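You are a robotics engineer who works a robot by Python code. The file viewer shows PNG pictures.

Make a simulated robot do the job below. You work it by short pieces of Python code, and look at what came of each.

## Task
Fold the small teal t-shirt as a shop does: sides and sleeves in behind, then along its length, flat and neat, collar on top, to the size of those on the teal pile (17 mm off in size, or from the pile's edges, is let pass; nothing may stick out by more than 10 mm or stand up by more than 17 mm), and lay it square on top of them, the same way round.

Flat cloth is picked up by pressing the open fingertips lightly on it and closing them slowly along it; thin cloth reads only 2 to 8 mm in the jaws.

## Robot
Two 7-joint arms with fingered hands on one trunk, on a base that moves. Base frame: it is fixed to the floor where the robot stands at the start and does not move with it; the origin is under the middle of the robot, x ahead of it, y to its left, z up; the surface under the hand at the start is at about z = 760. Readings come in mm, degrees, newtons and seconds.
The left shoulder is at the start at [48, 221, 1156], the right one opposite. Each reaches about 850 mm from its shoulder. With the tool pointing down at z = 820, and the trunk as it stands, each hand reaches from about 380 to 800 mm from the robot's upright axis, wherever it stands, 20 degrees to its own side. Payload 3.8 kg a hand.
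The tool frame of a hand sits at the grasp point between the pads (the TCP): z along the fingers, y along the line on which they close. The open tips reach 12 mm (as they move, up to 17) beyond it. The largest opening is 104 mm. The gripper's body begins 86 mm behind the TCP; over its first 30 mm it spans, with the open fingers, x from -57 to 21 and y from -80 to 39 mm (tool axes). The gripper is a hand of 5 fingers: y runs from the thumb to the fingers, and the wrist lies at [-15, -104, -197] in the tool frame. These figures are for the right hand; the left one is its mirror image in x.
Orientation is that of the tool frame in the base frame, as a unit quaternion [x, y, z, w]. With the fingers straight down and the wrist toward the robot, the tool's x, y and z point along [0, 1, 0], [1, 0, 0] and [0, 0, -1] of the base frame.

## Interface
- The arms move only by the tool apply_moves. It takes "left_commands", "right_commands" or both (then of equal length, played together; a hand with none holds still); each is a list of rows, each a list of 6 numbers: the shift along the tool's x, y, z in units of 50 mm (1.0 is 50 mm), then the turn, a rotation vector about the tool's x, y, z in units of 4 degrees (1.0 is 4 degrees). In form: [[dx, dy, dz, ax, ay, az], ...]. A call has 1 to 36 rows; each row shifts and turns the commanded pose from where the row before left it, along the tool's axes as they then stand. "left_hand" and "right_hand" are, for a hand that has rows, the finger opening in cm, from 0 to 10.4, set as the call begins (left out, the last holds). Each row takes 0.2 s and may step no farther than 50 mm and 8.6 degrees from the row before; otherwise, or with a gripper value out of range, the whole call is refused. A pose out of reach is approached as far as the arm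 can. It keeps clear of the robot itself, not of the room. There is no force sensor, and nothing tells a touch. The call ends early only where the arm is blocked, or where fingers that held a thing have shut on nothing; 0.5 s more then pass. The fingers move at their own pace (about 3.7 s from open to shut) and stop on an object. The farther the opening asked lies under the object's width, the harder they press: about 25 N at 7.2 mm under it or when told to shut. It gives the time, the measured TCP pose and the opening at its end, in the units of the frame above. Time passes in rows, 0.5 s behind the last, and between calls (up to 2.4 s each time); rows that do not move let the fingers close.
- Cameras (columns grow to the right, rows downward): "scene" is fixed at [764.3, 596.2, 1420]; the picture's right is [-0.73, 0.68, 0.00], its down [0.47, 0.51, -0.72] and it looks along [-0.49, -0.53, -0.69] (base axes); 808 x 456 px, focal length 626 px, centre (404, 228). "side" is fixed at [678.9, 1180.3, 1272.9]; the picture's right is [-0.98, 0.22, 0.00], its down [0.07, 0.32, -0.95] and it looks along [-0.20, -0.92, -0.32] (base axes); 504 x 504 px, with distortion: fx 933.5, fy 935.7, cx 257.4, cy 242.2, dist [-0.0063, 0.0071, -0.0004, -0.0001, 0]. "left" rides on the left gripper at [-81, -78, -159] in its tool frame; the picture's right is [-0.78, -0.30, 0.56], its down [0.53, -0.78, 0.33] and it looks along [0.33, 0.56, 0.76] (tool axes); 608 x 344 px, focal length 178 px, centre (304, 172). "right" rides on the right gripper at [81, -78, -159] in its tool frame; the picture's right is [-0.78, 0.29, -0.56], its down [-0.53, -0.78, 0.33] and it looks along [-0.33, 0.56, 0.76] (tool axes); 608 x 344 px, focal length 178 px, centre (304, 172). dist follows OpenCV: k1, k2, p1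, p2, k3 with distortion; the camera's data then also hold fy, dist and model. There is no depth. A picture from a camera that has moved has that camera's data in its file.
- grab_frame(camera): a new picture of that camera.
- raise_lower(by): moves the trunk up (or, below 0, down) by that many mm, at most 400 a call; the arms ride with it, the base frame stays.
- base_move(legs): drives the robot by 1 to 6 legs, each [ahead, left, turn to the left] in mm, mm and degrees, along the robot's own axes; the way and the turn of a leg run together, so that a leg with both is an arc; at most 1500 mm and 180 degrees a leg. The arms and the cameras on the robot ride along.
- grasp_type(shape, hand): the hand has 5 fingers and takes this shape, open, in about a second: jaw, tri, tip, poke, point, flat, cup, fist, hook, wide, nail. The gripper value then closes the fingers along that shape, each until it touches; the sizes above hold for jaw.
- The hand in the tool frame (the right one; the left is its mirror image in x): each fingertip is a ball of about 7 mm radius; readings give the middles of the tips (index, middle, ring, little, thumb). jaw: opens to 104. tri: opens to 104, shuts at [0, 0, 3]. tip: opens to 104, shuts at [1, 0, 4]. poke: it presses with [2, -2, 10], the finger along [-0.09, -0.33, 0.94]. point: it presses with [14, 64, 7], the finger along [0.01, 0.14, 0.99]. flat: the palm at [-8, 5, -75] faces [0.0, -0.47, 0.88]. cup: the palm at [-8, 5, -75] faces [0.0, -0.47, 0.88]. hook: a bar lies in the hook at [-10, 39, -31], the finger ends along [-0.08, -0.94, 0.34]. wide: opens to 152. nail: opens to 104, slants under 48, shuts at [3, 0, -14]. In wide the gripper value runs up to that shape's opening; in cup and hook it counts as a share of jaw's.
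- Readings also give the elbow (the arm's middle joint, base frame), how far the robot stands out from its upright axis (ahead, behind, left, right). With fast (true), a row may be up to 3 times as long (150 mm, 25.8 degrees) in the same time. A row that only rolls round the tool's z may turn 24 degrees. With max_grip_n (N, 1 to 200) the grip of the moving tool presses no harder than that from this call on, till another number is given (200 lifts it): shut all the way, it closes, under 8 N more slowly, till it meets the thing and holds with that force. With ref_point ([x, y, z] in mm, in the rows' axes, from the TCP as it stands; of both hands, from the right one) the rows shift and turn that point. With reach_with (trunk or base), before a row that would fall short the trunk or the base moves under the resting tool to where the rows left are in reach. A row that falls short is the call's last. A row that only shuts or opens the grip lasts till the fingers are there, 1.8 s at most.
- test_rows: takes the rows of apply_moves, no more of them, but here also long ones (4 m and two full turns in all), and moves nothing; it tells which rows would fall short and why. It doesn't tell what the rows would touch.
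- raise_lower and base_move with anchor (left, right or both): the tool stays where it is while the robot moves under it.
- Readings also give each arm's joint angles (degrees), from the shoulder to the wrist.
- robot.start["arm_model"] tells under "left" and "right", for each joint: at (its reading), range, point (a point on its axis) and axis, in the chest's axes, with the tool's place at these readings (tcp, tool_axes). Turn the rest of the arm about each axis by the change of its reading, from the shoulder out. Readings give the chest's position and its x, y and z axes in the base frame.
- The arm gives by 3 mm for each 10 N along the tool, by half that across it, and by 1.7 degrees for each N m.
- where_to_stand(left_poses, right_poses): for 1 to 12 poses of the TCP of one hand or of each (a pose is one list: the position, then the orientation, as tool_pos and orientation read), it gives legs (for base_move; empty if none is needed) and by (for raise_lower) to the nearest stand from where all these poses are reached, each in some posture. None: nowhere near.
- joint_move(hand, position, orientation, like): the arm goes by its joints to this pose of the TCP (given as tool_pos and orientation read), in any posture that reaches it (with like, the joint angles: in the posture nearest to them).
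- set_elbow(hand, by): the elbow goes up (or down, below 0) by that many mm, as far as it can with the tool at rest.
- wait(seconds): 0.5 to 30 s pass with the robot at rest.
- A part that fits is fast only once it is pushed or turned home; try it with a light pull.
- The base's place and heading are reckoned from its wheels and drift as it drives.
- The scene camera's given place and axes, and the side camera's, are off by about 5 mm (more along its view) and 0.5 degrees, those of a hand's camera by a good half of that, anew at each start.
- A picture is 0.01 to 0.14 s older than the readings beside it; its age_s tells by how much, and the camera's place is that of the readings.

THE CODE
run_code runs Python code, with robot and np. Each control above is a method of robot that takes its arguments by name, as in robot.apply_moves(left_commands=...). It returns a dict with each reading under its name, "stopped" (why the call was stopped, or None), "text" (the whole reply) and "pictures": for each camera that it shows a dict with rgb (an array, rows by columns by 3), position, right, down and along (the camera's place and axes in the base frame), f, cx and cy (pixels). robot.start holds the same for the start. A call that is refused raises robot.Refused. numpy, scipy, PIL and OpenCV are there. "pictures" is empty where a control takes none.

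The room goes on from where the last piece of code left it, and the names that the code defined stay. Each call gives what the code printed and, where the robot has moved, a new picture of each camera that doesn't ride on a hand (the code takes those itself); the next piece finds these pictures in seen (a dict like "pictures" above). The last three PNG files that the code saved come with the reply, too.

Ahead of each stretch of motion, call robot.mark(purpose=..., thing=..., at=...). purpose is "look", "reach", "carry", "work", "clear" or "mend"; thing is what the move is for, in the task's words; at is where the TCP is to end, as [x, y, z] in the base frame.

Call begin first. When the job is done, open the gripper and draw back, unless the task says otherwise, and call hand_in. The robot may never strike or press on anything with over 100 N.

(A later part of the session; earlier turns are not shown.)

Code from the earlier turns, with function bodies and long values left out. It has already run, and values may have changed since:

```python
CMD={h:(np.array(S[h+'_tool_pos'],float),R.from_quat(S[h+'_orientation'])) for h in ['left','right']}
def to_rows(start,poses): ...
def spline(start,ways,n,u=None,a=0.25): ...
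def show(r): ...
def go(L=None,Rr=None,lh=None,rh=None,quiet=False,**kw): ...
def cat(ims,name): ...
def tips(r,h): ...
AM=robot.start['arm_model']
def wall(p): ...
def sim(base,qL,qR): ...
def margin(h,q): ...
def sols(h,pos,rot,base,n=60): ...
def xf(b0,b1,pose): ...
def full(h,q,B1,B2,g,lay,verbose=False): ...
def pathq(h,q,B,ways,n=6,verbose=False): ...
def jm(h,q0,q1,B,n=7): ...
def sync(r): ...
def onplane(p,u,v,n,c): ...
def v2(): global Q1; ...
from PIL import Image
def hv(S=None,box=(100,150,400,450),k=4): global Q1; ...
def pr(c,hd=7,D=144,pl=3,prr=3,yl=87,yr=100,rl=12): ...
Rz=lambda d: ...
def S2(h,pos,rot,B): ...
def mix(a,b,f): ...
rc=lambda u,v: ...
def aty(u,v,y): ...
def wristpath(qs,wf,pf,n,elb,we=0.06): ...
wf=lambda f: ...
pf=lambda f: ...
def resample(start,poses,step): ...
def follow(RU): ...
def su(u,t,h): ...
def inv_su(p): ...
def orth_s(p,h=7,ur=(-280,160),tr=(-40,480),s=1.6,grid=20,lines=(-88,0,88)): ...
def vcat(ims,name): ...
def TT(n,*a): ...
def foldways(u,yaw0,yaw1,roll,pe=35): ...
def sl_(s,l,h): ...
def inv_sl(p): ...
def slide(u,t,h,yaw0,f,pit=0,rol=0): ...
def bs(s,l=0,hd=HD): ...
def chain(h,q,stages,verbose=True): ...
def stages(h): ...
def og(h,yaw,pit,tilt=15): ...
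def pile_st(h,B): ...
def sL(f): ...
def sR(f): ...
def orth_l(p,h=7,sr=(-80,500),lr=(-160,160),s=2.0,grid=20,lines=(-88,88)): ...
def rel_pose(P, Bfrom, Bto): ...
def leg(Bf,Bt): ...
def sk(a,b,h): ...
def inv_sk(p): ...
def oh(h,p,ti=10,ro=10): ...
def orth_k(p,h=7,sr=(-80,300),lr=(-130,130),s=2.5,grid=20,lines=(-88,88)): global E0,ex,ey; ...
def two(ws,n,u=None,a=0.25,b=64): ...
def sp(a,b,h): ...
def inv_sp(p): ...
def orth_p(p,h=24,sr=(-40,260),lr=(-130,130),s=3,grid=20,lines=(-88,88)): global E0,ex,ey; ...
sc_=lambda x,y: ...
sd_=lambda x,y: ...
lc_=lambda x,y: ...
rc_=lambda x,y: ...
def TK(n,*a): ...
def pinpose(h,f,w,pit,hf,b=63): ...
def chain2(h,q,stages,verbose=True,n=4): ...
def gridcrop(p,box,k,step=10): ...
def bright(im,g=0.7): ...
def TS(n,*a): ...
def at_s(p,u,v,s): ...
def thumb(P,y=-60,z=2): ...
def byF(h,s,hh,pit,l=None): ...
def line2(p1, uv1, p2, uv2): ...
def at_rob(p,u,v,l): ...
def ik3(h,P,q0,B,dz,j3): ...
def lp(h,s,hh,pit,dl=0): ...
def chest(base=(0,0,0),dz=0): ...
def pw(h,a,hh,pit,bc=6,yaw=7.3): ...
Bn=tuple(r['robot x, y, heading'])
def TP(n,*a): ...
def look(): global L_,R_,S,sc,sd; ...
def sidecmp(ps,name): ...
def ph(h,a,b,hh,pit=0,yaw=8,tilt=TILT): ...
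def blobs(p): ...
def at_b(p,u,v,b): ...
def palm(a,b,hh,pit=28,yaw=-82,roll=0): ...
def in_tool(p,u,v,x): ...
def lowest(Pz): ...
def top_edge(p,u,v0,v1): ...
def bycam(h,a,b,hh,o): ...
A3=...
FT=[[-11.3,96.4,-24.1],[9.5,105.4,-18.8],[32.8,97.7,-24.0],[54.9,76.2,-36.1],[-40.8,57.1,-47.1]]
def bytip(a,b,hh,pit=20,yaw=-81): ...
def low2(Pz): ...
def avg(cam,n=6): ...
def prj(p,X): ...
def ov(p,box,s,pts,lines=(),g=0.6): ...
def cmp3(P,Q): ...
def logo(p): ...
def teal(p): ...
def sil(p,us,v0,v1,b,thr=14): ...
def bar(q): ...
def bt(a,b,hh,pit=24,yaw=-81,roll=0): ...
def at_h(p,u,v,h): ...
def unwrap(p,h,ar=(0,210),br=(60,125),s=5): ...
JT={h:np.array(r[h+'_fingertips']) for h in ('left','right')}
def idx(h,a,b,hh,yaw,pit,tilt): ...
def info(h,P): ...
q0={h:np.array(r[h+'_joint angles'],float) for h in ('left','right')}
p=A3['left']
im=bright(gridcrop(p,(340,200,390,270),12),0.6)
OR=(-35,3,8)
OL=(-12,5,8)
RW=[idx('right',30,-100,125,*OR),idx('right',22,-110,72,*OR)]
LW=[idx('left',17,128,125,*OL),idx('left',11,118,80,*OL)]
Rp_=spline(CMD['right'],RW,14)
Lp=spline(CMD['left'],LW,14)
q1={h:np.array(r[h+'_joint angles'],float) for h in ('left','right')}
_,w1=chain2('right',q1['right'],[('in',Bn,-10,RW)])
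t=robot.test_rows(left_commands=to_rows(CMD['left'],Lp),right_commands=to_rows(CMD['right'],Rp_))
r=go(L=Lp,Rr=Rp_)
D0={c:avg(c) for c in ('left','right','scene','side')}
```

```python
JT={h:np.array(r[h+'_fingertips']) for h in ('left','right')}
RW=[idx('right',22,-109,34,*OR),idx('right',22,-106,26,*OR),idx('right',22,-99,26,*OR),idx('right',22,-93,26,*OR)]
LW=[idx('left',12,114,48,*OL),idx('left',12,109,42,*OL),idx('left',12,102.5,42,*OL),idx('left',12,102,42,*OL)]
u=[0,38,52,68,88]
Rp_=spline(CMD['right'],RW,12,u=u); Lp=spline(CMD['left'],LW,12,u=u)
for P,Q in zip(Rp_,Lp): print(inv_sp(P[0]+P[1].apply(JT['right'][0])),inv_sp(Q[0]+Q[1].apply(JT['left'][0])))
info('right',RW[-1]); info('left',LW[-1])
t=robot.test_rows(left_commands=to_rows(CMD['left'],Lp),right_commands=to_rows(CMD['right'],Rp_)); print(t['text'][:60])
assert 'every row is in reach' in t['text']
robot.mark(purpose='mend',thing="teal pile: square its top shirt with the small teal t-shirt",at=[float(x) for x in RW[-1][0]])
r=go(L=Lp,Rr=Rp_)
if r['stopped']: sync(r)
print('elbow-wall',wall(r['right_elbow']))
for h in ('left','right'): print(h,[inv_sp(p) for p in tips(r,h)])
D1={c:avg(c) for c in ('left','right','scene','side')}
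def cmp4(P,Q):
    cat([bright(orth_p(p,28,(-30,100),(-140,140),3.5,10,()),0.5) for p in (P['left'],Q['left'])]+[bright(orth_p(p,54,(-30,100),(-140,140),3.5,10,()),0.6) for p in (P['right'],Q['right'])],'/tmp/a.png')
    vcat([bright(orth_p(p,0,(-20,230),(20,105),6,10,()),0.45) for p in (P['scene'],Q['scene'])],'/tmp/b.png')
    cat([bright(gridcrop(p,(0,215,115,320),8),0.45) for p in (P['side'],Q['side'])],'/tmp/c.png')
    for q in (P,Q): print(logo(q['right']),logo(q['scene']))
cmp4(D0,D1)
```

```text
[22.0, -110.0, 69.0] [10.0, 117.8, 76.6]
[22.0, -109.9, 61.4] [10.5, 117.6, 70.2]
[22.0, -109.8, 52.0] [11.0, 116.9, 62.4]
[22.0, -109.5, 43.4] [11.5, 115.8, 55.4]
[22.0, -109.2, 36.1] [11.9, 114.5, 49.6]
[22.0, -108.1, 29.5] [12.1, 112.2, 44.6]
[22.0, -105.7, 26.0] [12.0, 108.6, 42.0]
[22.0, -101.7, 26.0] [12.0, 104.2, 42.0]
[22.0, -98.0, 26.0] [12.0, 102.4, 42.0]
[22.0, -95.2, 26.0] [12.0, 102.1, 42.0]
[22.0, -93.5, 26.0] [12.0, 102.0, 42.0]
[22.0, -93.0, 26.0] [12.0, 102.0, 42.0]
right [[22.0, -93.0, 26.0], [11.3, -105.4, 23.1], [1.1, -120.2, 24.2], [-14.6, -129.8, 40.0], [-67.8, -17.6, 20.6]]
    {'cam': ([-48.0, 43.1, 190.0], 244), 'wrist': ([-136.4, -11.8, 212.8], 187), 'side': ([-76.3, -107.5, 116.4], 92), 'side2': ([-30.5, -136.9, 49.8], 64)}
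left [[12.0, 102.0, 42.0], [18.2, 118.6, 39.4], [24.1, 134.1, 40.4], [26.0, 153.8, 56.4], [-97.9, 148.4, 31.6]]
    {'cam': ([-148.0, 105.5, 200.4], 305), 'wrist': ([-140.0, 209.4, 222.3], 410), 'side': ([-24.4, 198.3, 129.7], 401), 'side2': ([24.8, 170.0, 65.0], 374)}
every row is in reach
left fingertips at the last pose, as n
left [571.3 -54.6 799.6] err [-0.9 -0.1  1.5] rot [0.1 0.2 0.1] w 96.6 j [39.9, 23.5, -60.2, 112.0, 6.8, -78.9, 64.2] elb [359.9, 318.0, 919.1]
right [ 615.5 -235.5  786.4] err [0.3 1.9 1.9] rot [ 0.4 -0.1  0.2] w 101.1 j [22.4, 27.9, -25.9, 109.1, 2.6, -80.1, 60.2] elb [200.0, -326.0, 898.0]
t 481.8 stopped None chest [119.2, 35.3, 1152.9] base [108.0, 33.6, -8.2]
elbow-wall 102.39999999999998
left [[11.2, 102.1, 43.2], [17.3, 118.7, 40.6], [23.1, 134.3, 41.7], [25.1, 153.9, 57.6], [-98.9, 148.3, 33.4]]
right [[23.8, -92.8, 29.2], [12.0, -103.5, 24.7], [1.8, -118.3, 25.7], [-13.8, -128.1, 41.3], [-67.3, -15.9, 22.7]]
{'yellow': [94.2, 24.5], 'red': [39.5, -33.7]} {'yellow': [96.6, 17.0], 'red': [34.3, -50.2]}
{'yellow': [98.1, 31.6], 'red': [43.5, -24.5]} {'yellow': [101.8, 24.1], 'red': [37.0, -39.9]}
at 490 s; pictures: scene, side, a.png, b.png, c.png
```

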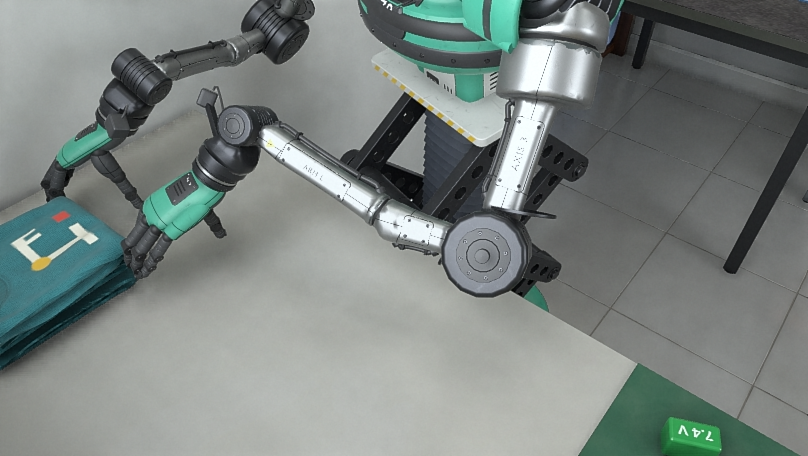

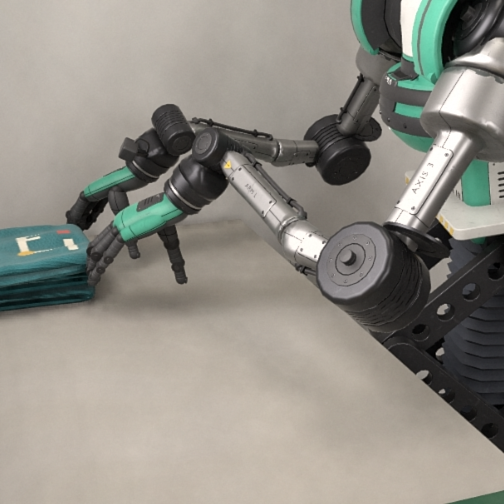

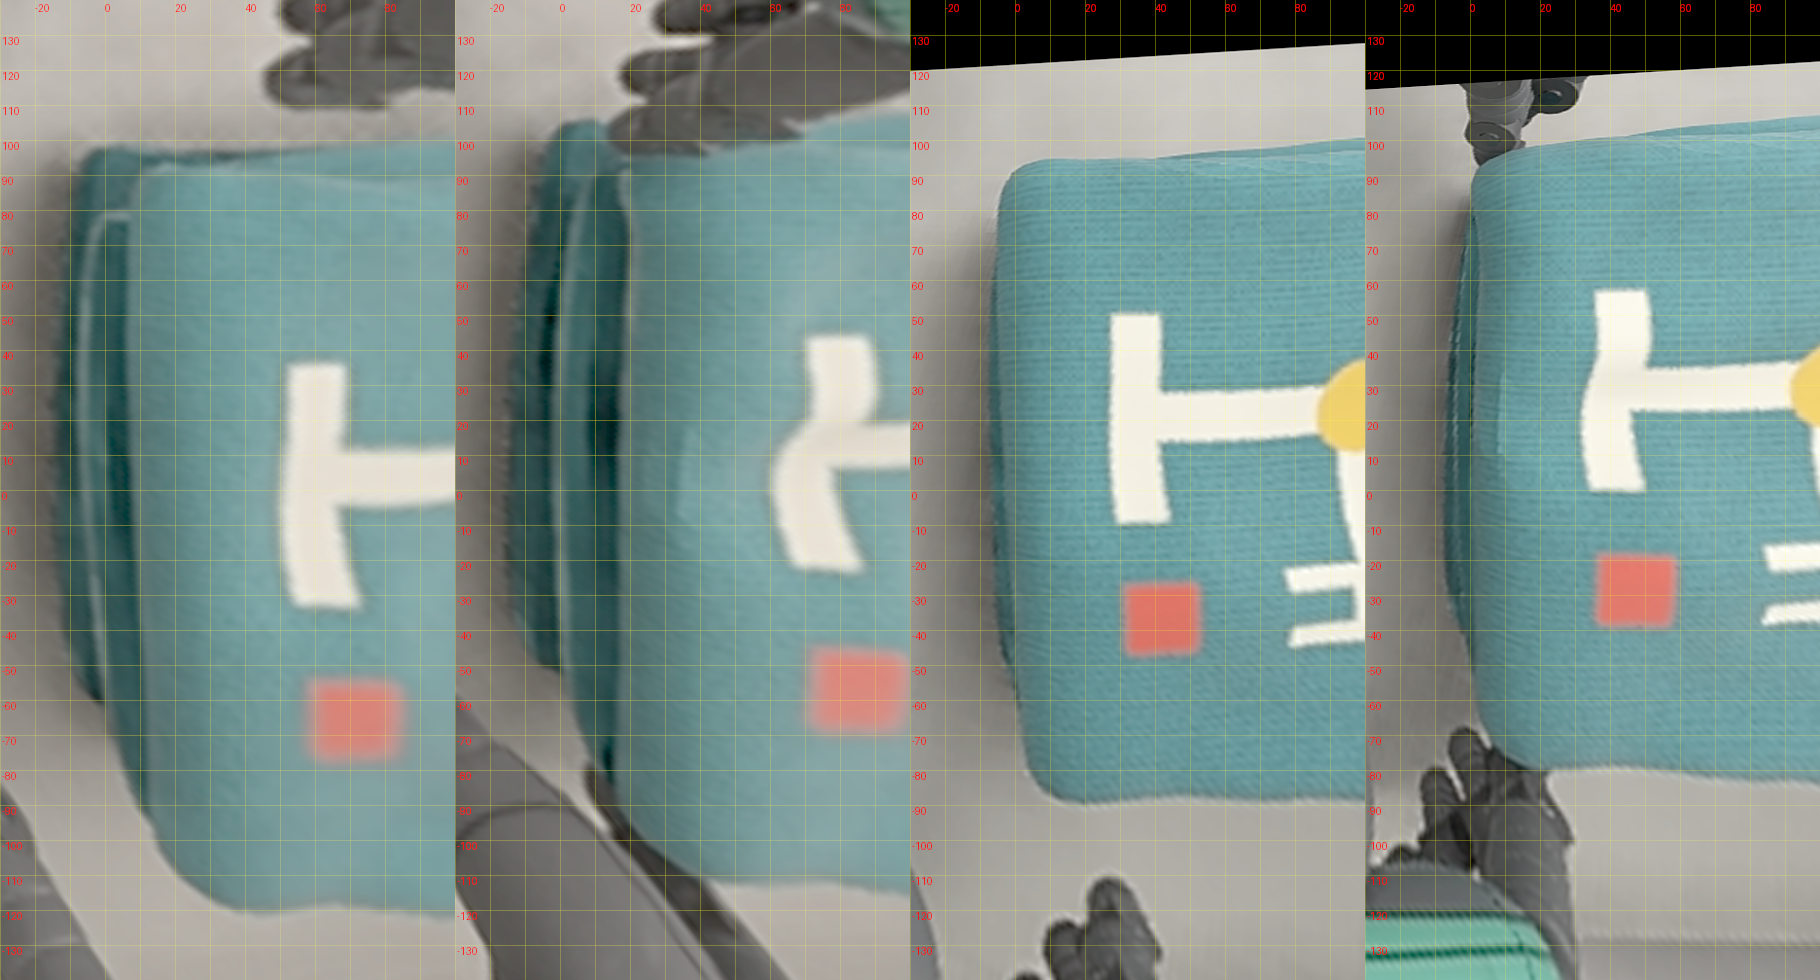

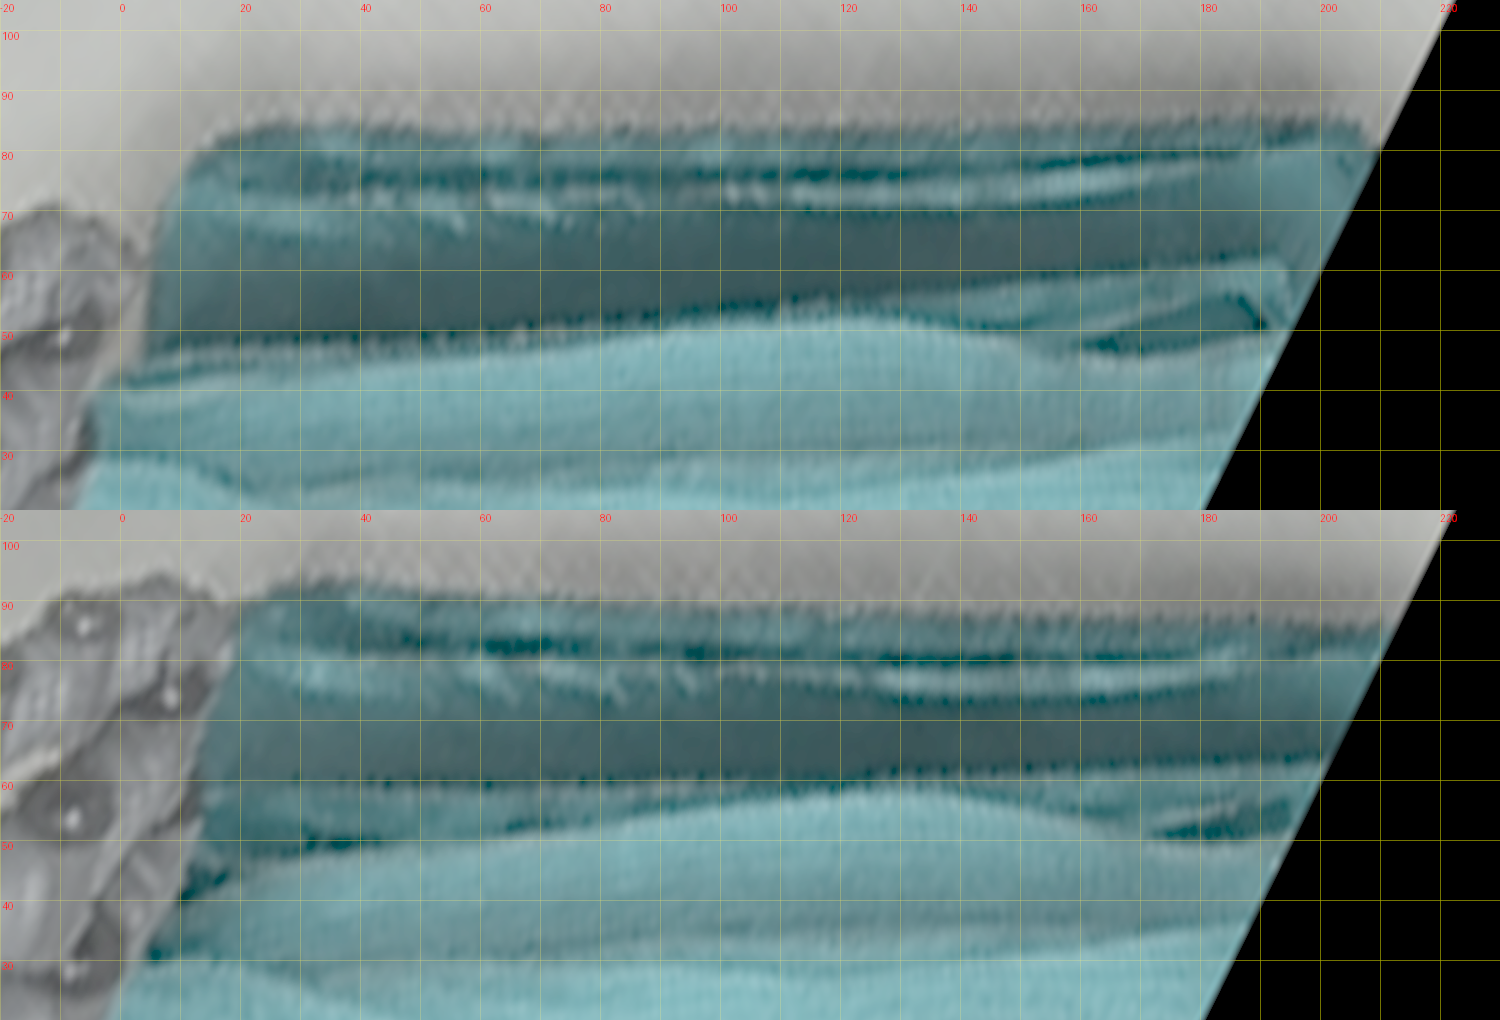

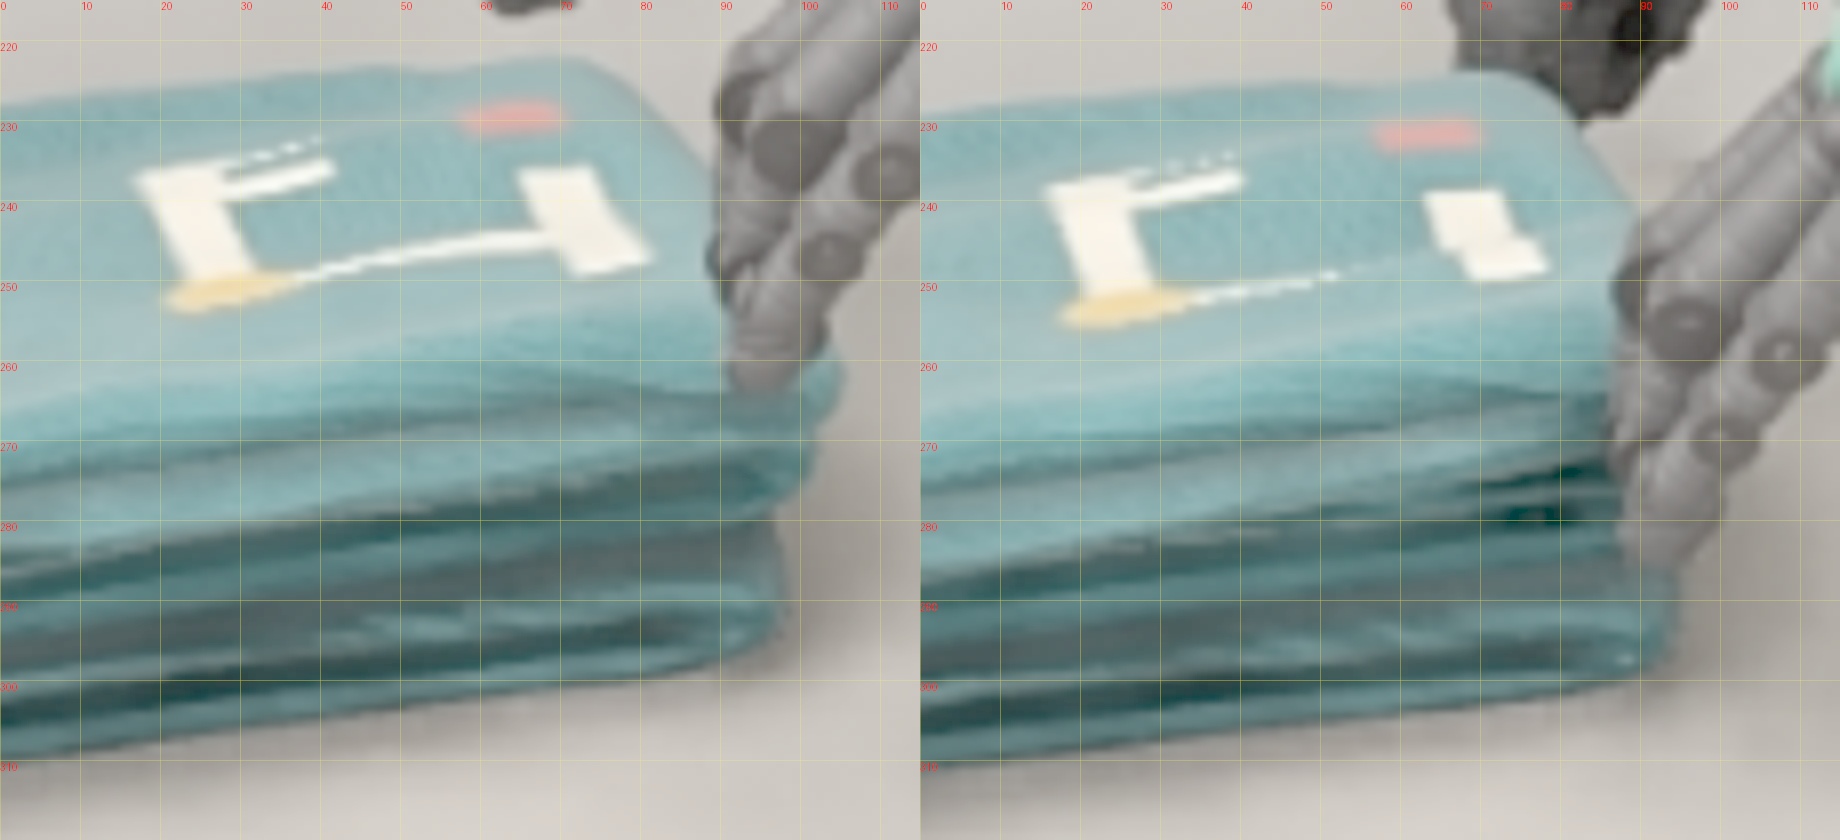

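```python
cat([bright(orth_p(p,54,(-30,240),(-120,130),3.3,10,()),0.6) for p in (D0['right'],D1['right'])],'/tmp/a.png')
cat([bright(gridcrop(p,(255,30,435,200),5),0.5) for p in (D0['left'],D1['left'])],'/tmp/b.png')
cat([bright(gridcrop(p,(200,130,360,270),6),0.55) for p in (D0['right'],D1['right'])],'/tmp/c.png')
print(inv_sp(D1['left']['position']),inv_sp(D1['right']['position']))
```

```text
[-147.7, 105.8, 202.2] [-49.3, 45.0, 192.6]
at 490 s; pictures: a.png, b.png, c.png
```

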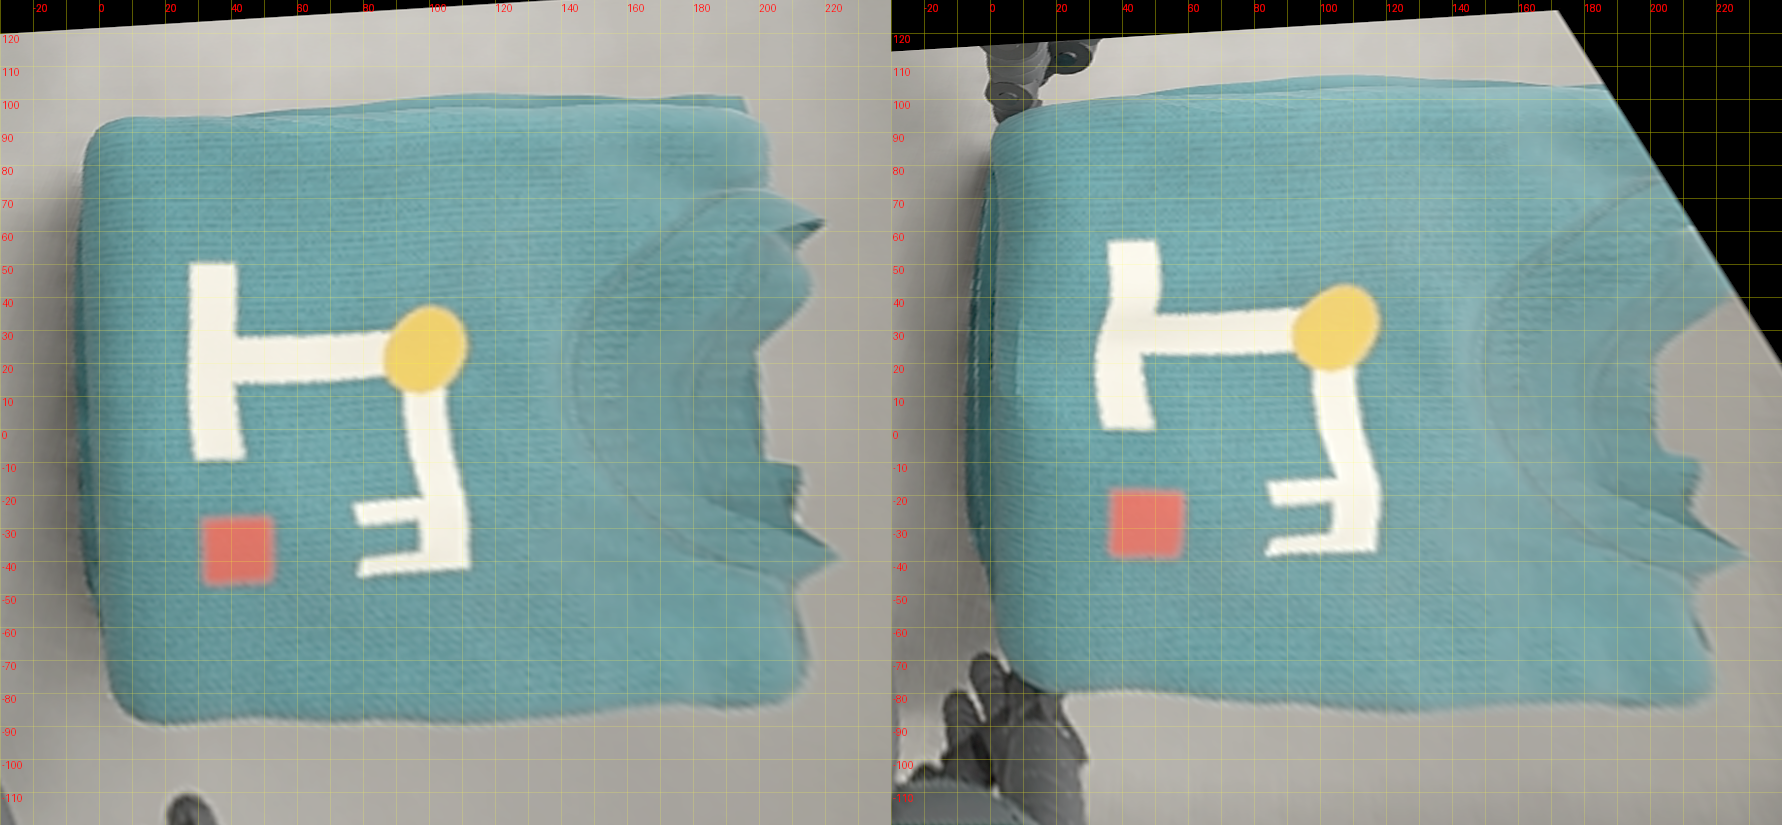

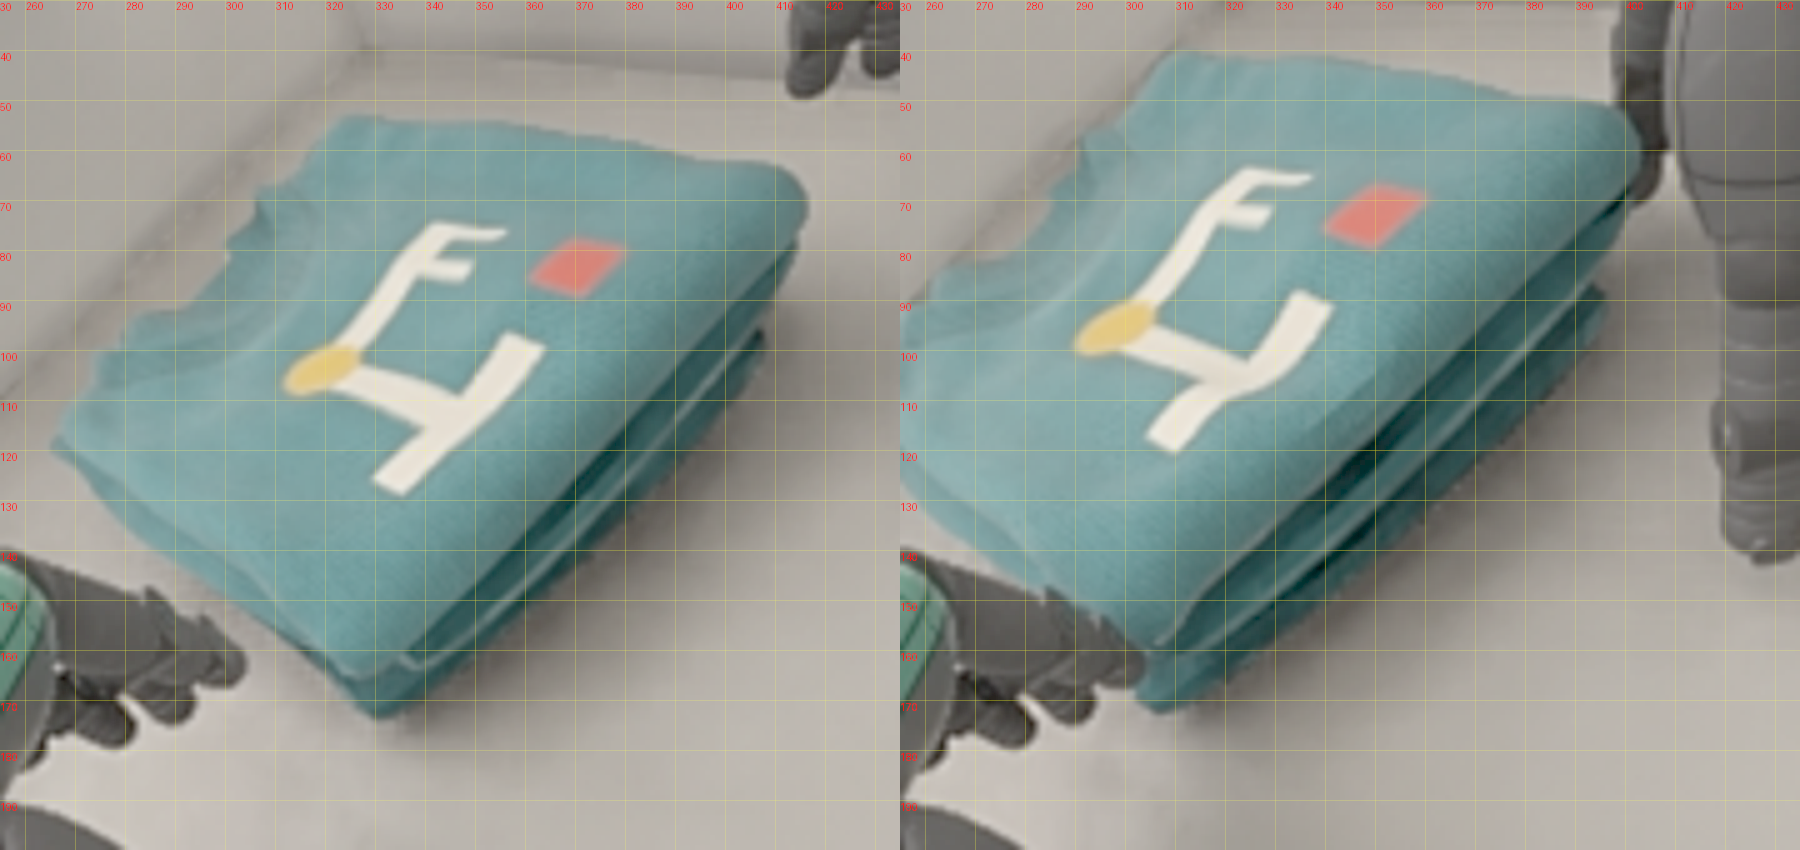

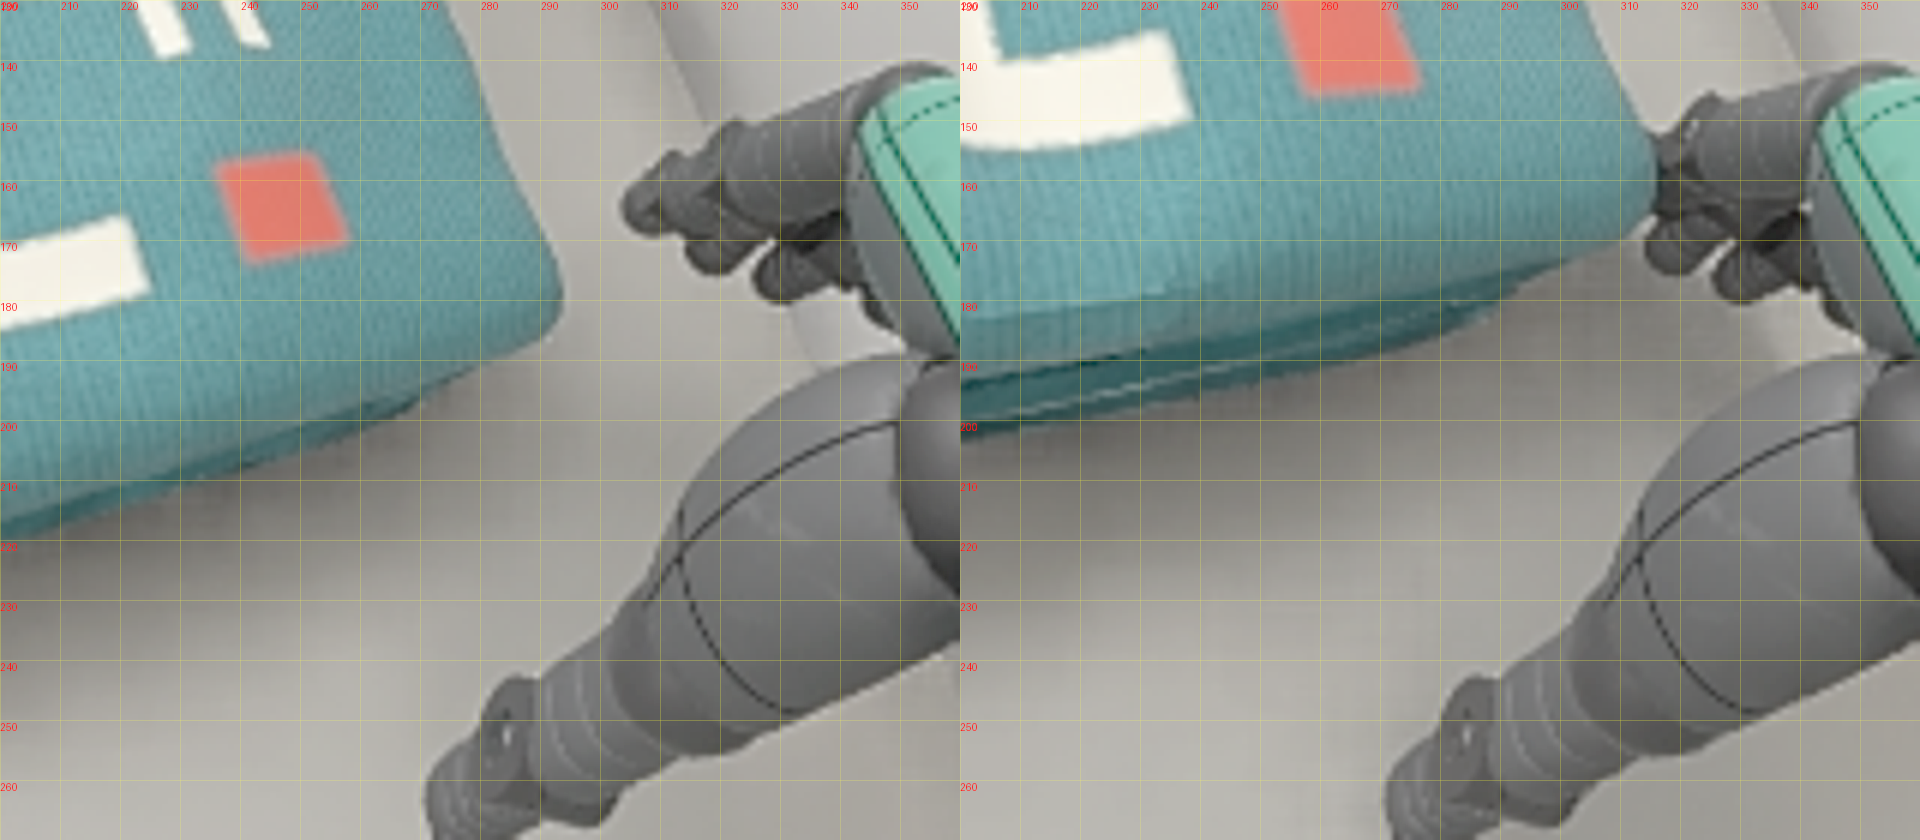

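```python
LW=[idx('left',12,114,45,*OL),idx('left',14,124,92,*OL)]
Lp1=spline(CMD['left'],LW,6,u=[0,25,75])
s1=Lp1[-1]
W2_=[bt(55,118,112,18,-60),bt(40,30,100,22,-81),bt(37,-52,88),bt(37,-60,72),bt(37,-60,60)]
Lp2=spline(s1,W2_,22,u=[0,130,215,275,305,340])
PRr=CMD['right']
RP={'cam':([81,-78,-159],32),'brk':([35,-90,-178],22),'wrist':([-15,-104,-197],45),'th':([0,-60,2],9),'th2':([2,-58,-35],12),'th3':([4,-45,-80],16),'palm':([-15,-15,-100],35),'ix':([6,60,3],9),'ix2':([6,63,-25],10),'ix3':([6,55,-55],11),'kn':([5,30,-85],14)}
LP={'ix':(FT[0],9),'mi':(FT[1],9),'th':(FT[4],10),'thb':([-25,5,-80],16),'ixk':([-12,25,-70],13),'back':([8,-10,-100],35),'wrist':([15,-104,-197],45),'cam':([-81,-78,-159],32)}
def clr(P):
    best=(999,)
    for a,(va,ra) in LP.items():
        for b,(vb,rb) in RP.items():
            d=np.linalg.norm(P[0]+P[1].apply(va)-PRr[0]-PRr[1].apply(vb))-ra-rb
            if d<best[0]: best=(round(d),a,b)
    return best
for P in [s1]+Lp2[1::2]+[bt(37,-70,60)]: print(inv_sp(P[0]+P[1].apply(FT[1])),clr(P),round(low2(P)))
q1={h:np.array(r[h+'_joint angles'],float) for h in ('left','right')}
chain2('left',q1['left'],[('out',Bn,-10,LW),('in',Bn,-10,W2_)])
t=robot.test_rows(left_commands=to_rows(CMD['left'],Lp1+Lp2)); print(t['text'][:200])
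```

```text
[62.0, 126.4, 115.5] (44, 'th', 'cam') 108
[64.7, 131.8, 115.6] (52, 'th', 'cam') 109
[68.4, 138.4, 115.7] (67, 'th', 'cam') 109
[66.9, 134.5, 115.1] (79, 'th', 'cam') 108
[59.5, 123.2, 113.3] (86, 'th', 'cam') 106
[53.6, 106.5, 109.1] (87, 'th', 'cam') 102
[47.6, 62.9, 103.9] (67, 'th', 'cam') 97
[40.0, 14.1, 98.0] (53, 'th', 'cam') 91
[37.3, -44.3, 90.9] (34, 'ix', 'kn') 84
[37.0, -59.8, 73.7] (24, 'mi', 'ix3') 67
[37.0, -60.0, 62.9] (23, 'mi', 'ix2') 56
[37.0, -60.0, 60.0] (23, 'mi', 'ix2') 53
[37.0, -70.0, 60.0] (14, 'mi', 'ix2') 53
  out      [ 42  28 -56 120  13 -85  62] m 23 e 0.0 wall 727 elb [369 333 930] wr [ 462   34 1031]
  in       [ 54  15 -60  65  95 -38 -59] m 22 e 0.0 wall 666 elb [412 262 954] wr [640  32 897]
every row is in reach
left fingertips at the last pose, as now bent (base frame): [[654.0, -200.0, 782.0], [671.0, -198.0, 781.0], [688.0, -194.0, 785.0], [701.0, -181.0, 800.0], [643.0, -91.0, 734.0]
at 492 s; pictures: scene, side
```

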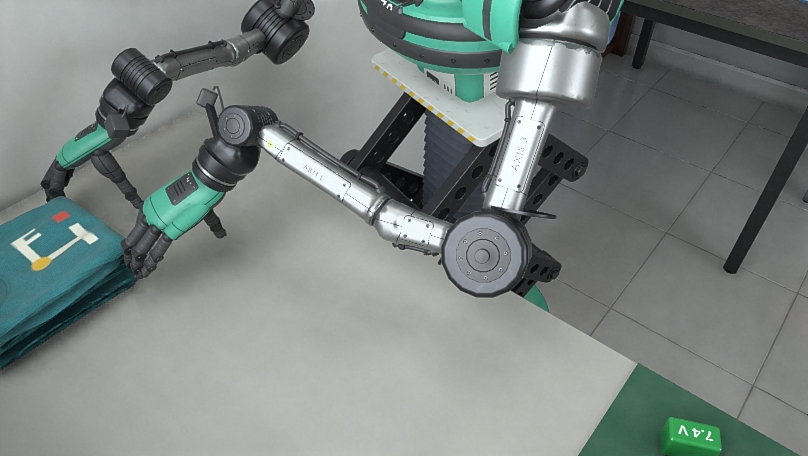

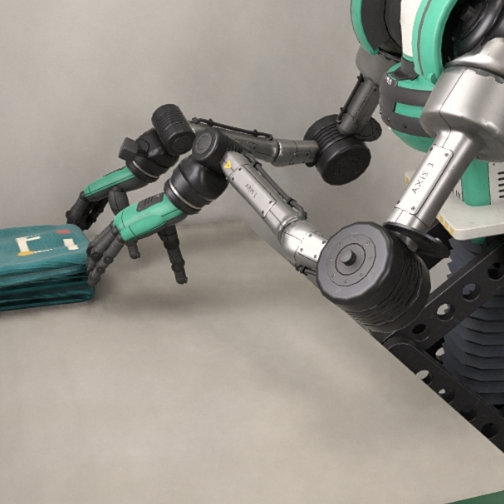

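```python
robot.mark(purpose='mend',thing="small teal t-shirt: slide it square on the pile",at=[float(x) for x in Lp1[-1][0]])
r=go(L=Lp1)
if r['stopped']: sync(r)
D2={c:avg(c,4) for c in ('left','right','scene','side')}
cmp4(D0,D2)
print(inv_sp(D2['left']['position']))
```

```text
left [570.  -32.4 850. ] err [-1.1  0.   1.9] rot [0.1 0.2 0.1] w 96.6 j [42.5, 26.8, -56.3, 119.7, 12.6, -85.3, 62.3] elb [371.0, 333.8, 932.2]
right [ 615.  -235.1  786.2] err [-0.2  2.3  1.7] rot [ 0.4 -0.2  0. ] w 101.1 j [22.3, 27.9, -25.9, 109.3, 2.5, -80.2, 60.3] elb [199.7, -326.0, 897.1]
t 494.0 stopped None chest [119.4, 35.2, 1152.4] base [108.0, 33.5, -8.2]
{'yellow': [94.2, 24.5], 'red': [39.5, -33.7]} {'yellow': [96.6, 17.0], 'red': [34.3, -50.2]}
{'yellow': [98.1, 31.7], 'red': [43.4, -24.8]} {'yellow': [101.6, 24.2], 'red': [37.0, -40.1]}
[-145.5, 127.8, 252.4]
at 500 s; pictures: scene, side, a.png, b.png, c.png
```

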